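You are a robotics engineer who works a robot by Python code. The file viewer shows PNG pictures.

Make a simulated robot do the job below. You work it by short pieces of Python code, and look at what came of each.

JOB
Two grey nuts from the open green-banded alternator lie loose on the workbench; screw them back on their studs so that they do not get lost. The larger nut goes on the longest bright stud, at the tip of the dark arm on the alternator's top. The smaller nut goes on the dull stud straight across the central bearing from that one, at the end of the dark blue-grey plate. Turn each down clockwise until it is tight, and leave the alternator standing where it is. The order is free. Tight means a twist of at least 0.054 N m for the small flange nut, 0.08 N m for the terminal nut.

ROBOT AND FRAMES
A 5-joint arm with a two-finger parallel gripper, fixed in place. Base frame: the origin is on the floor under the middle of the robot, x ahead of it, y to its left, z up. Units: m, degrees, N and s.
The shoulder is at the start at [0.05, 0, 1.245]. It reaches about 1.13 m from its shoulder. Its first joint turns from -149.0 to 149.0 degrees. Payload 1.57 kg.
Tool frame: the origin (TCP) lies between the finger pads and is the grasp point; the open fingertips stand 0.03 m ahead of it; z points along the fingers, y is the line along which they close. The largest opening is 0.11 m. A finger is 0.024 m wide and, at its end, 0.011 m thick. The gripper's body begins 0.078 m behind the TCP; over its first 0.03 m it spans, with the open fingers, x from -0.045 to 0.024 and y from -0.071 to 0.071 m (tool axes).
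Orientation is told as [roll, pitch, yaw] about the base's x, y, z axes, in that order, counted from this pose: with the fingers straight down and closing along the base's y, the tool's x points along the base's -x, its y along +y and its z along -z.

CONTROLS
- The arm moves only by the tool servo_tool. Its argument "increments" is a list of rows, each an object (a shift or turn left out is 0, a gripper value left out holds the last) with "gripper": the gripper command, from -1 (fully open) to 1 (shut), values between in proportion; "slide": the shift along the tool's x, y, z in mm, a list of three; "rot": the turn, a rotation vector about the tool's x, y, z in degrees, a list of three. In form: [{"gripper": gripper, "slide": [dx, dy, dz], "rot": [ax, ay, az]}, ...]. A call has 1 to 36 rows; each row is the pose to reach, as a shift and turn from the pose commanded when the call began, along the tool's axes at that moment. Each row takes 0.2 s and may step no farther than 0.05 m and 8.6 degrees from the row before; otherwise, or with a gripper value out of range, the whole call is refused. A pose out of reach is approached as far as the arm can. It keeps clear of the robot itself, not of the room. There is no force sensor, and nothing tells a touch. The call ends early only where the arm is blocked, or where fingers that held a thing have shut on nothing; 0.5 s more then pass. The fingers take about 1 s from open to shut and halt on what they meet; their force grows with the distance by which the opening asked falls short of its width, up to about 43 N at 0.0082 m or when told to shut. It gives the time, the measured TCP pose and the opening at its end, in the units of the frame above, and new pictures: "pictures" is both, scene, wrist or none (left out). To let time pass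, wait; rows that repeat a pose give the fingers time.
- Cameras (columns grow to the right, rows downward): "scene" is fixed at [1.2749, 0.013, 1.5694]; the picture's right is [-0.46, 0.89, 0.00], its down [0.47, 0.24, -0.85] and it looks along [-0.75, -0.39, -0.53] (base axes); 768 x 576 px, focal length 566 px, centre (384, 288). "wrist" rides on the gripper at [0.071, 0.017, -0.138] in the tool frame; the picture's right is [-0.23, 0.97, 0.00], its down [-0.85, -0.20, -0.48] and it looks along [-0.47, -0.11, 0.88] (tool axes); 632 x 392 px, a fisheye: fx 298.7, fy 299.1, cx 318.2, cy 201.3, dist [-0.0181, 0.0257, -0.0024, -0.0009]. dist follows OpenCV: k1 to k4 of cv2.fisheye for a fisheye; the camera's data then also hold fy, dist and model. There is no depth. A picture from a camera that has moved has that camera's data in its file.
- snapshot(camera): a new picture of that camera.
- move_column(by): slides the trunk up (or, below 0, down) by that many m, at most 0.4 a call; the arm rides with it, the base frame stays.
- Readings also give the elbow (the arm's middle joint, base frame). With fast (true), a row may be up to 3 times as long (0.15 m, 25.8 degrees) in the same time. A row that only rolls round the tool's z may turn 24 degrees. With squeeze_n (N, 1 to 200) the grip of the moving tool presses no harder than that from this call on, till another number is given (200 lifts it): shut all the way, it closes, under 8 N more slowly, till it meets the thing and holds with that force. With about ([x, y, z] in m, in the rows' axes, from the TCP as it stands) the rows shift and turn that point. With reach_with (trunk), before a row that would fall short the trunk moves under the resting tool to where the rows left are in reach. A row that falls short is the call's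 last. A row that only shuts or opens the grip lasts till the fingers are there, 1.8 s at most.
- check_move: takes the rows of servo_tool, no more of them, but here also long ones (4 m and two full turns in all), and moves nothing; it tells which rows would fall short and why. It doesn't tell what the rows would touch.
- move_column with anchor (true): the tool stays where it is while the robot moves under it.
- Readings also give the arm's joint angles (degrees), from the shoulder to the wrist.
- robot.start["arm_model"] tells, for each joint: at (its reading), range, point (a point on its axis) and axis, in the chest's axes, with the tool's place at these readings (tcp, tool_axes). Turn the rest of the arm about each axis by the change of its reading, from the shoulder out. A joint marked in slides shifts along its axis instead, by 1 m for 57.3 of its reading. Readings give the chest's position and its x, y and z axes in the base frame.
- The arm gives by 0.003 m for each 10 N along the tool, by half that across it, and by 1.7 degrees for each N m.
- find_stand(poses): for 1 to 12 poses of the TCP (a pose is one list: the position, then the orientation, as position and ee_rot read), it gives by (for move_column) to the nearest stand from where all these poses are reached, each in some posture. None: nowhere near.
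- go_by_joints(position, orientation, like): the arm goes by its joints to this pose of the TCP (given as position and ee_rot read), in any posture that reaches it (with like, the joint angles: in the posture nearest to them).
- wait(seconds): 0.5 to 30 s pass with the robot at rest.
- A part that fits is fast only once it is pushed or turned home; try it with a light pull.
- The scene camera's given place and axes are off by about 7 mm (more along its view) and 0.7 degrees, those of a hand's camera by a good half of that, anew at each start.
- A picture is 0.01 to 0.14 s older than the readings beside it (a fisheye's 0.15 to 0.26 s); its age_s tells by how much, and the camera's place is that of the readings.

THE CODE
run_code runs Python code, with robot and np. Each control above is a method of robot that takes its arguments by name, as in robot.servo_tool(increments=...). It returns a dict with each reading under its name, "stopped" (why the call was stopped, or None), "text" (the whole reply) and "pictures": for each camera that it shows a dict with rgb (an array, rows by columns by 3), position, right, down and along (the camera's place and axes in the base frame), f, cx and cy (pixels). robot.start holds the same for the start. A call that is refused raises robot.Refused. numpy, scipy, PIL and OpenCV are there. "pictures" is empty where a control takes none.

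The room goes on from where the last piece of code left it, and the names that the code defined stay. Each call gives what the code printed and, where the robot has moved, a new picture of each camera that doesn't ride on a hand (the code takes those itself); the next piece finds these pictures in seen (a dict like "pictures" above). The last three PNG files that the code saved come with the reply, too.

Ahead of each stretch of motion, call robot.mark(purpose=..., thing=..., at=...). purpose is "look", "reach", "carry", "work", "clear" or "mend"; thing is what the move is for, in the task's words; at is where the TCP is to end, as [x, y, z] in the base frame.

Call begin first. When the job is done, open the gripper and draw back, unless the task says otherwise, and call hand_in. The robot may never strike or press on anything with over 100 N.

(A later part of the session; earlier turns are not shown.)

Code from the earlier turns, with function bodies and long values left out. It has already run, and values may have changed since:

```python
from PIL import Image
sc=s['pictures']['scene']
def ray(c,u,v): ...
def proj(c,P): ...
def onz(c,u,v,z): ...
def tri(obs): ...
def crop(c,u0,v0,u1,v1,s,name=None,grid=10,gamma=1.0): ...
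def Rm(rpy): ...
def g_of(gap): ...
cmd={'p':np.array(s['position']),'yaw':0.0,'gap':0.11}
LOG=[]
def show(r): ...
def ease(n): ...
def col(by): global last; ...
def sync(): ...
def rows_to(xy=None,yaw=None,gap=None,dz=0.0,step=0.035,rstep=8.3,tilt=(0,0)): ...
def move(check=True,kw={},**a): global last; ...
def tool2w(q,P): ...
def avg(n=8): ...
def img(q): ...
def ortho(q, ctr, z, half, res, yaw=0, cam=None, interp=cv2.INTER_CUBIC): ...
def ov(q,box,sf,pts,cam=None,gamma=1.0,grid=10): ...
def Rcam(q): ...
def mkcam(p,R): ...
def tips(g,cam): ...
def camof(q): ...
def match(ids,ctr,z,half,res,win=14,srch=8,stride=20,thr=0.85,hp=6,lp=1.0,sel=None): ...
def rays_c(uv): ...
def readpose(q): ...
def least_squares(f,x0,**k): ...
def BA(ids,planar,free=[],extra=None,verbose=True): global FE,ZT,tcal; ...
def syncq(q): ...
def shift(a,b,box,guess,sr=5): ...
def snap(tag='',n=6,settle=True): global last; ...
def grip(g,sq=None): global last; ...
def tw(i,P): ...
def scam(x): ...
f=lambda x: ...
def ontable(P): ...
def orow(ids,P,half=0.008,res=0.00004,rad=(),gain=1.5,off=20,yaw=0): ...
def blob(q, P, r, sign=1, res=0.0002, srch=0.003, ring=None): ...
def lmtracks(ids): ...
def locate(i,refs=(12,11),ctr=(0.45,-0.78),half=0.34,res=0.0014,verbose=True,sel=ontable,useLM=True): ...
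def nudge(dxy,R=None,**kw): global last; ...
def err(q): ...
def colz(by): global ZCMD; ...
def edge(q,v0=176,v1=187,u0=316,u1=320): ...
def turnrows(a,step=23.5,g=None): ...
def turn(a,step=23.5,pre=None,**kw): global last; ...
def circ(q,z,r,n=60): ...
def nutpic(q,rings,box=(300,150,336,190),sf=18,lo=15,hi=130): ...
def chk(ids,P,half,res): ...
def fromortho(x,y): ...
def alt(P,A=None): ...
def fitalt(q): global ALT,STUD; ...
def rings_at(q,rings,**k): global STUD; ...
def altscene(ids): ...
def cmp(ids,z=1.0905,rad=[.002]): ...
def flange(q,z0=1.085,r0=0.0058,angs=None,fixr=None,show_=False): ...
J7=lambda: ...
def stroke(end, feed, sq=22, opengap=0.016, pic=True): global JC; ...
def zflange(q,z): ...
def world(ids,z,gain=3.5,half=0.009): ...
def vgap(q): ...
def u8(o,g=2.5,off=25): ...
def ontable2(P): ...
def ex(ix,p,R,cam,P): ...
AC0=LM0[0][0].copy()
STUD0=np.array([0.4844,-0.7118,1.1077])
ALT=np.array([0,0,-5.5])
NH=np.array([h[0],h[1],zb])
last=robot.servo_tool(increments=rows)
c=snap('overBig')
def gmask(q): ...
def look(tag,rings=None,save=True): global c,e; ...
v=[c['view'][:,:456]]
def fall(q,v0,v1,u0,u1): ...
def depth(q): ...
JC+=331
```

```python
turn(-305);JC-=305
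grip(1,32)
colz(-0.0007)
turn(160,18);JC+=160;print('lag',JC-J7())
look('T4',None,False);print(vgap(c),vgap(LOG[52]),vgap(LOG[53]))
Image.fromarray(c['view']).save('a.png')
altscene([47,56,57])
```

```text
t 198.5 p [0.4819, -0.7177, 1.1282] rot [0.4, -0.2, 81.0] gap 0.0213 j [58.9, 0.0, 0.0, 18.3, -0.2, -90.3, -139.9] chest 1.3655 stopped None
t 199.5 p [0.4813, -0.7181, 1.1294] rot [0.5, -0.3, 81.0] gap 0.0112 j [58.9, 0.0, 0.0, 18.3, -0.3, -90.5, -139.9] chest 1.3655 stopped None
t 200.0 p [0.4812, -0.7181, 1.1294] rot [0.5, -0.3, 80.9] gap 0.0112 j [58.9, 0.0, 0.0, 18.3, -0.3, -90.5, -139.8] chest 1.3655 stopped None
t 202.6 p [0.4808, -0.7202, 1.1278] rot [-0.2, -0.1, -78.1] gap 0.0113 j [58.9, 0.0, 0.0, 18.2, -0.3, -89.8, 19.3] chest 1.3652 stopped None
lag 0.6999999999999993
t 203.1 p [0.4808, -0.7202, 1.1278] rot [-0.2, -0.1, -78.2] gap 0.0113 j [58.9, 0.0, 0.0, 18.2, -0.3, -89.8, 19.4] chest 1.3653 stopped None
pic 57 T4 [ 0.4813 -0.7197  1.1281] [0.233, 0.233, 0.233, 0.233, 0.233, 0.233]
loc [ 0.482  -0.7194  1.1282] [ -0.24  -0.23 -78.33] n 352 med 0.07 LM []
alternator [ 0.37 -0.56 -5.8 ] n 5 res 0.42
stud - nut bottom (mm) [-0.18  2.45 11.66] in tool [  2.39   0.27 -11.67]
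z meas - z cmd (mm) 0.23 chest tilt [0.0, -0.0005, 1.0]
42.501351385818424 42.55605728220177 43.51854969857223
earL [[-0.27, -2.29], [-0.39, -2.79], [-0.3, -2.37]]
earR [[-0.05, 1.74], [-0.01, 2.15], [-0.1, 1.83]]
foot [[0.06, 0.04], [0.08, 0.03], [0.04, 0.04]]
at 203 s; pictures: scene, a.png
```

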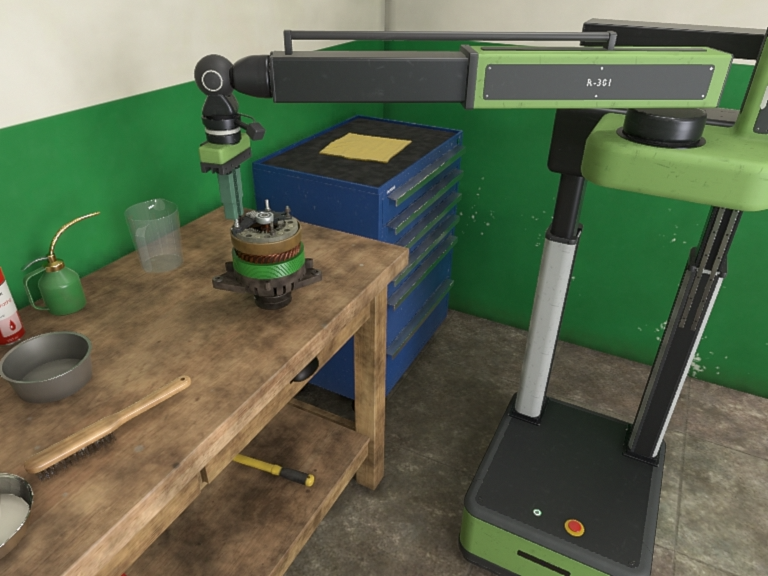

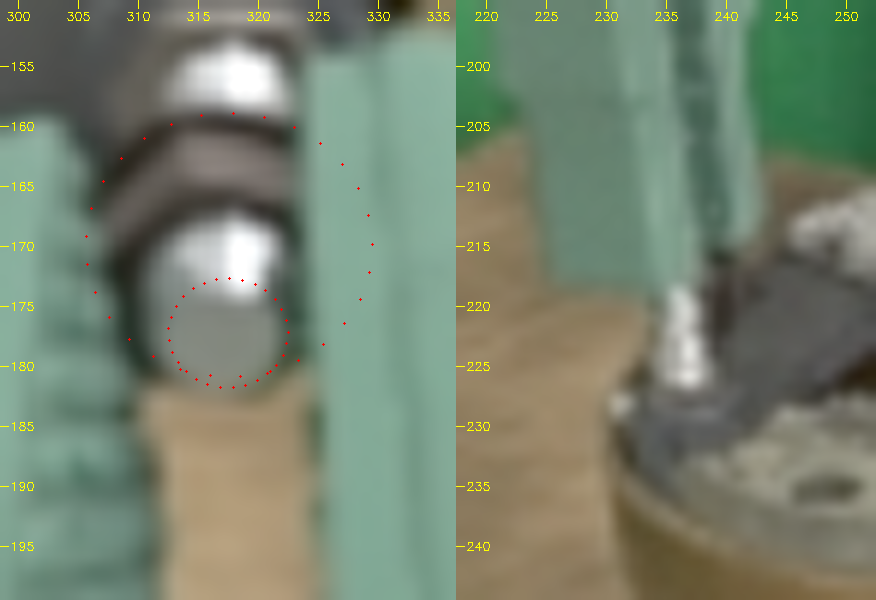

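```python
turn(12,6);JC+=12;print('lag',JC-J7())
look('T5',None,False);print(vgap(c),'lag',JC-J7())
def world2(ids,z=1.099):
    out=[]
    for i in ids:
        P=alt(STUD0,LOG[i].get('alt',ALT));P[2]=z
        out.append(orow([i],P,0.011,0.011/200,[],gain=2.5,off=5,yaw=-85+LOG[i].get('alt',ALT)[2]))
    return np.hstack(out)
Image.fromarray(world2([57,58])).save('a.png')
altscene([47,57,58])
```

```text
t 204.2 p [0.4805, -0.7195, 1.1286] rot [0.1, 0.0, -90.6] gap 0.0123 j [59.1, 0.0, 0.0, 18.2, 0.0, -89.9, 31.5] chest 1.3664 stopped None
lag 0.5
t 204.7 p [0.4805, -0.7195, 1.1286] rot [0.1, 0.0, -90.6] gap 0.0123 j [59.1, 0.0, 0.0, 18.2, 0.0, -89.8, 31.6] chest 1.3664 stopped None
pic 58 T5 [ 0.4804 -0.7191  1.1282] [0.243, 0.243, 0.243, 0.243, 0.243, 0.243]
loc [ 0.481  -0.719   1.1281] [  0.1   -0.16 -90.62] n 338 med 0.07 LM []
alternator [ 0.28 -0.6  -6.63] n 5 res 0.33
stud - nut bottom (mm) [ 0.24  1.21 11.74] in tool [  1.18   0.24 -11.74]
z meas - z cmd (mm) 0.15 chest tilt [-0.0003, -0.0001, 1.0]
43.424681304228294 lag 0.3999999999999986
earL [[-0.27, -2.29], [-0.3, -2.37], [-0.4, -2.67]]
earR [[-0.05, 1.74], [-0.1, 1.83], [-0.13, 1.99]]
foot [[0.06, 0.04], [0.04, 0.04], [0.05, 0.03]]
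at 205 s; pictures: scene, a.png
```

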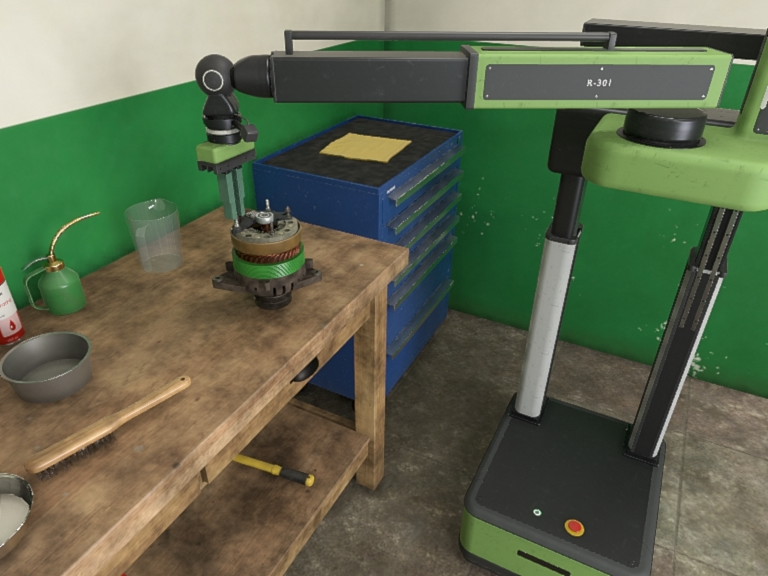

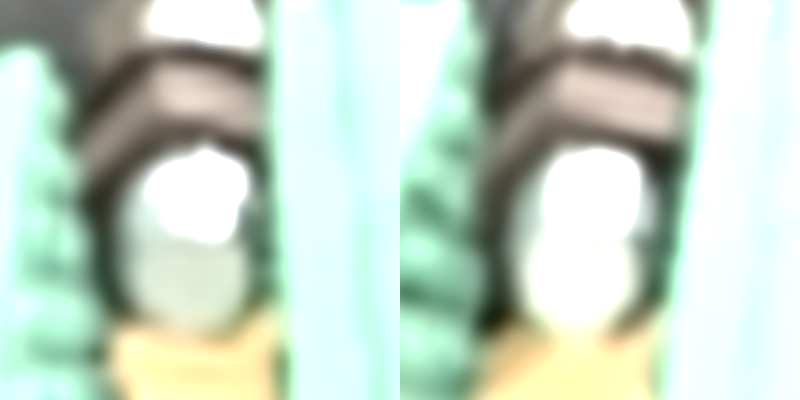

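```python
robot.mark(purpose='work',thing='larger terminal nut: final tightening',at=[0.481,-0.7185,1.128])
grip(g_of(0.021))
turn(-20);JC-=20
grip(1,200);j0=J7()
turn(15,6);JC+=15;j1=J7();print('lag',15-(j1-j0))
grip(g_of(0.026));print('rebound',J7()-j1)
look('O5',None,False)
def world2(ids,z=1.099):
    out=[]
    for i in ids:
        P=alt(STUD0,LOG[i].get('alt',ALT));P[2]=z
        out.append(orow([i],P,0.011,0.011/200,[],gain=1.7,off=5,yaw=-85+LOG[i].get('alt',ALT)[2]))
    return np.hstack(out)
Image.fromarray(world2([57,58,59])).save('a.png')
altscene([47,58,59])
```

```text
t 205.6 p [0.482, -0.7184, 1.1275] rot [-0.3, 0.3, -91.0] gap 0.0212 j [59.0, 0.0, 0.0, 18.3, 0.0, -90.3, 32.0] chest 1.3663 stopped None
t 206.6 p [0.4818, -0.7182, 1.1281] rot [-0.1, 0.2, -70.9] gap 0.0212 j [58.9, 0.0, 0.0, 18.3, 0.0, -90.2, 11.8] chest 1.3664 stopped None
t 207.2 p [0.4814, -0.7178, 1.1281] rot [-0.1, 0.3, -70.9] gap 0.0109 j [59.0, 0.0, 0.0, 18.2, 0.0, -90.3, 11.9] chest 1.3663 stopped None
t 208.5 p [0.4793, -0.7189, 1.1284] rot [-0.3, 0.0, -85.3] gap 0.0113 j [59.1, 0.0, 0.0, 18.3, -0.3, -90.1, 26.2] chest 1.3664 stopped None
lag 0.7000000000000011
t 209.1 p [0.4823, -0.718, 1.1276] rot [-0.2, 0.1, -85.9] gap 0.0264 j [58.9, 0.0, 0.0, 18.2, -0.1, -90.1, 27.0] chest 1.3663 stopped None
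rebound 0.8000000000000007
t 209.6 p [0.4828, -0.7179, 1.1276] rot [-0.1, 0.1, -86.0] gap 0.0264 j [58.9, 0.0, 0.0, 18.2, -0.1, -90.2, 27.0] chest 1.3663 stopped None
pic 59 O5 [ 0.4823 -0.7181  1.1286] [0.239, 0.239, 0.239, 0.239, 0.239, 0.239]
loc [ 0.4819 -0.7174  1.128 ] [ -0.17   0.08 -85.98] n 337 med 0.06 LM []
alternator [ 0.37 -0.56 -9.05] n 5 res 2.86
stud - nut bottom (mm) [-1.98 -2.64 11.84] in tool [ -2.48  -2.2  -11.84]
z meas - z cmd (mm) 0.05 chest tilt [-0.0001, 0.0, 1.0]
earL [[-0.27, -2.29], [-0.4, -2.67], [-0.37, -3.75]]
earR [[-0.05, 1.74], [-0.13, 1.99], [-0.28, 2.86]]
foot [[0.06, 0.04], [0.05, 0.03], [0.07, 0.04]]
at 210 s; pictures: scene, a.png
```

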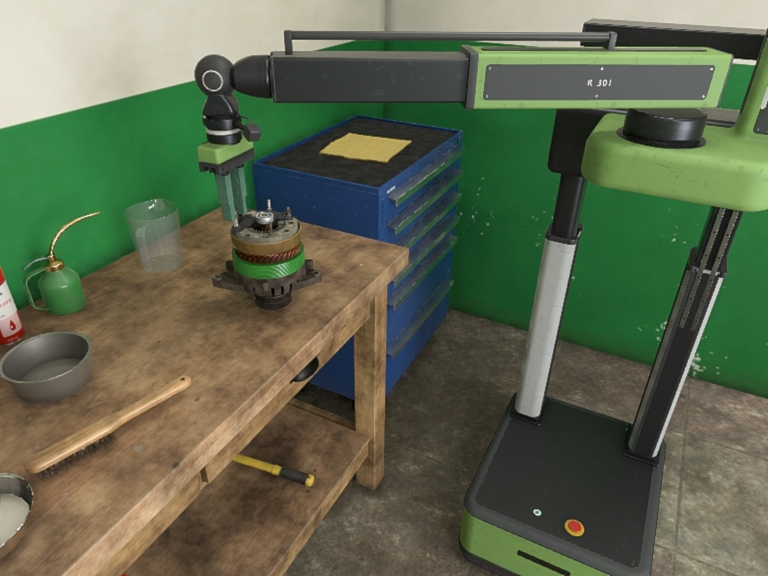

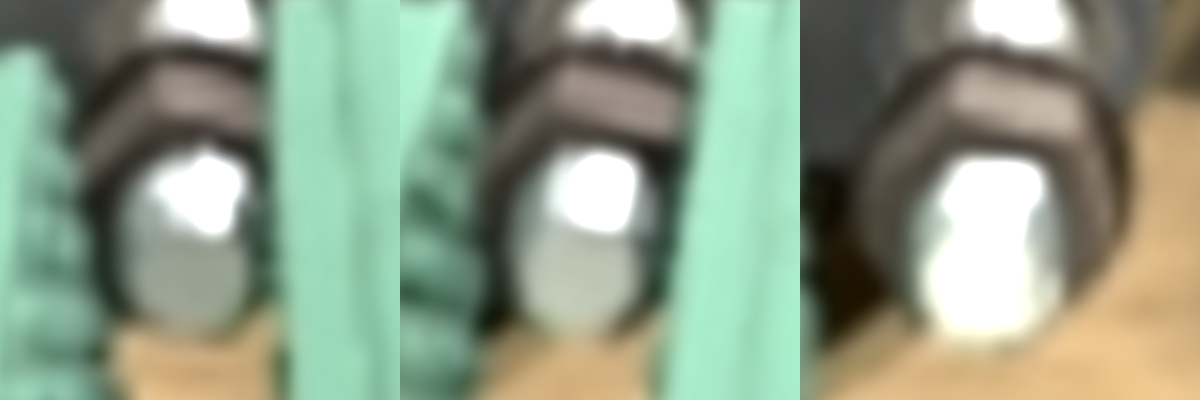

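```python
robot.mark(purpose='clear',thing='larger terminal nut and the alternator',at=[0.40,-0.58,1.208])
cmd['p']=c['P'].copy();cmd['yaw']=-86;cmd['R']=Rm([0,0,-86])
colz(0.08)
move(xy=[0.40,-0.58],yaw=-86,gap=0.11,step=0.025)
c=snap('end');locate(len(LOG)-1,refs=(47,11,42),useLM=False,sel=ontable2);fitalt(c)
crop(c,0,0,632,392,2,'w.png',50)
u,v=proj(c['cam'],AC0-[0,0,.01]).astype(int)
crop(c,u-80,v-70,u+80,v+60,7,'a.png',20,0.7)
crop(c['scene'],220,185,320,255,12,'b.png',10,0.8)
for nm,box in (('jug',(125,198,185,275)),('oil',(25,210,102,318)),('pan',(4,330,95,404)),('brush',(25,374,195,478))):
    print(nm,shift(np.pad(sc['rgb'],((8,8),(8,8),(0,0))),np.pad(c['scene']['rgb'],((8,8),(8,8),(0,0))),tuple(b+8 for b in box),(0,0)))
```

```text
t 211.0 p [0.4806, -0.7179, 1.2069] rot [-0.2, 0.1, -86.0] gap 0.0264 j [59.0, 0.0, 0.0, 18.2, -0.1, -90.2, 27.0] chest 1.4475 stopped None
t 213.4 p [0.3982, -0.5796, 1.209] rot [-0.1, 0.0, -86.0] gap 0.1094 j [59.0, 0.0, 0.0, 9.0, -0.1, -90.1, 27.0] chest 1.4476 stopped None
t 213.9 p [0.3982, -0.5797, 1.209] rot [-0.1, 0.1, -86.0] gap 0.1094 j [59.0, 0.0, 0.0, 9.0, -0.1, -90.1, 27.0] chest 1.4476 stopped None
pic 60 end [ 0.3976 -0.5801  1.2091] [0.221, 0.221, 0.221, 0.221, 0.221, 0.221]
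loc [ 0.398  -0.5801  1.2083] [ -0.08   0.08 -85.97] n 209 med 0.07 LM []
alternator [ 0.58 -0.43 -8.95] n 2 res 0.04
jug (array([ 0.06, -0.09]), 0.992)
oil (array([0.  , 0.01]), 0.996)
pan (array([0.03, 0.02]), 0.998)
brush (array([0.01, 0.01]), 0.999)
at 214 s; pictures: scene, w.png, a.png, b.png
```

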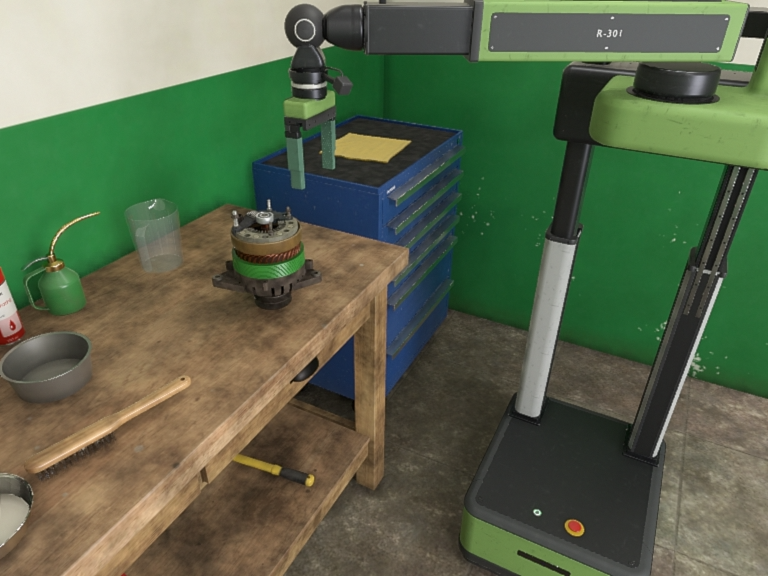

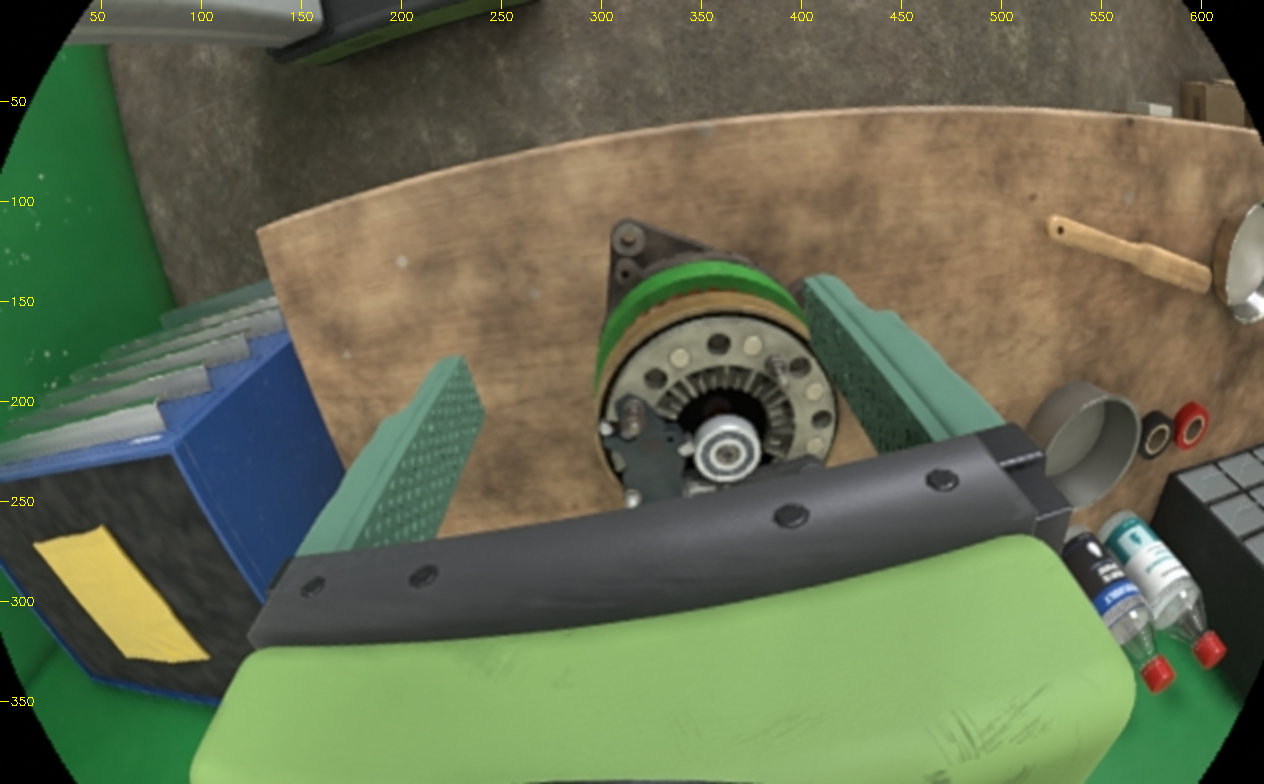

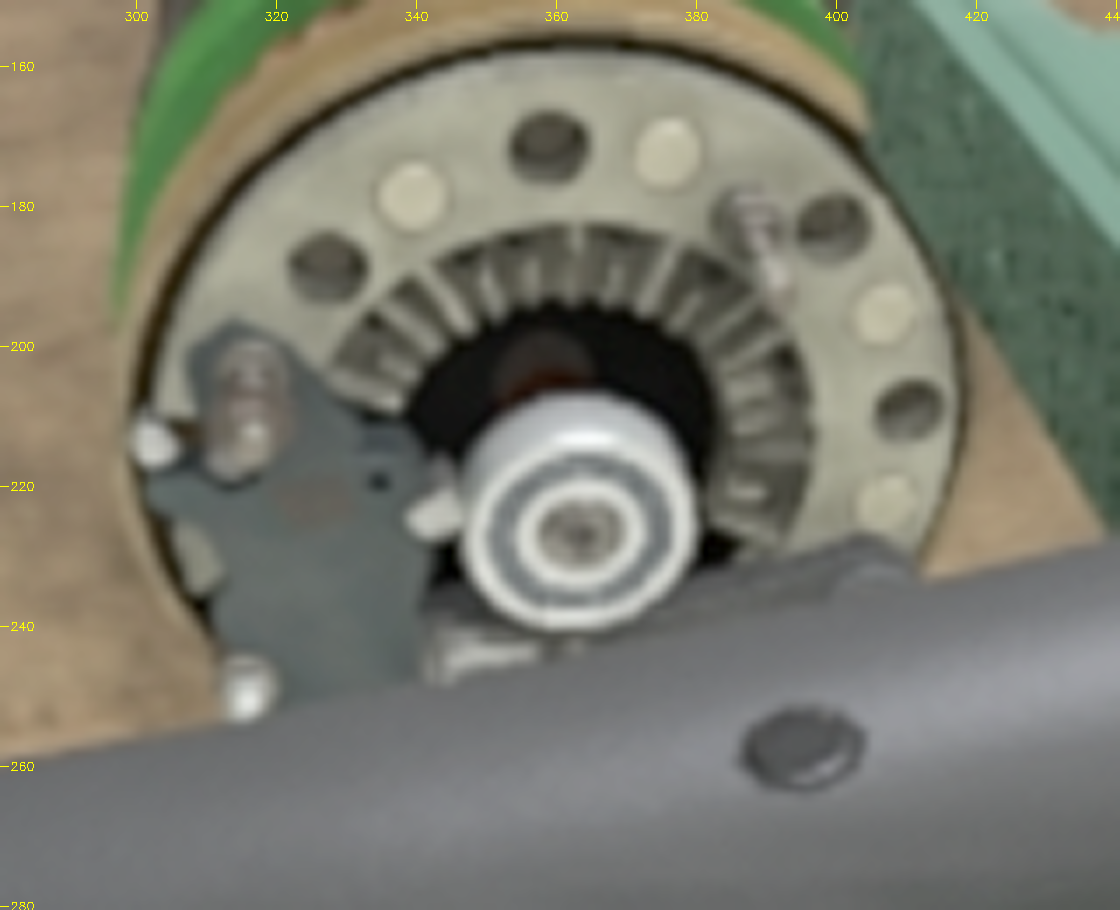

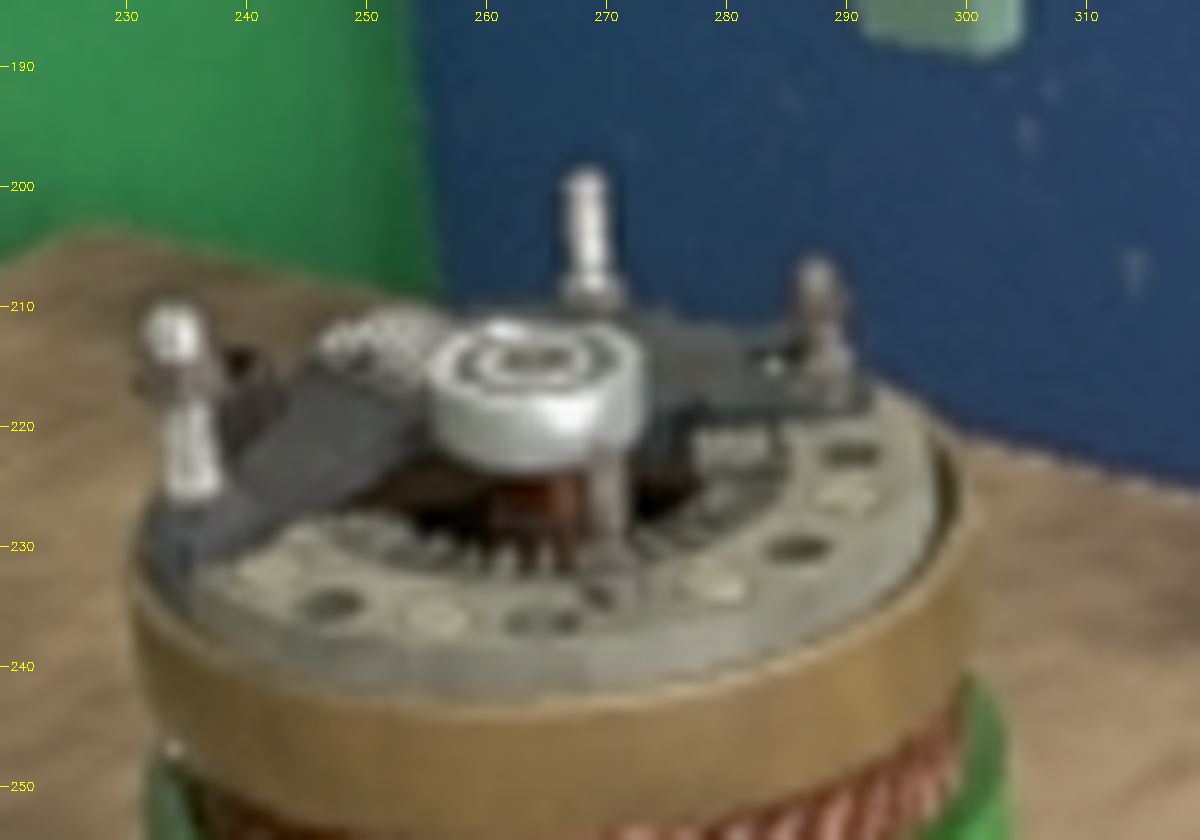

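Request:
hand_in()

```text
Handed in.
```

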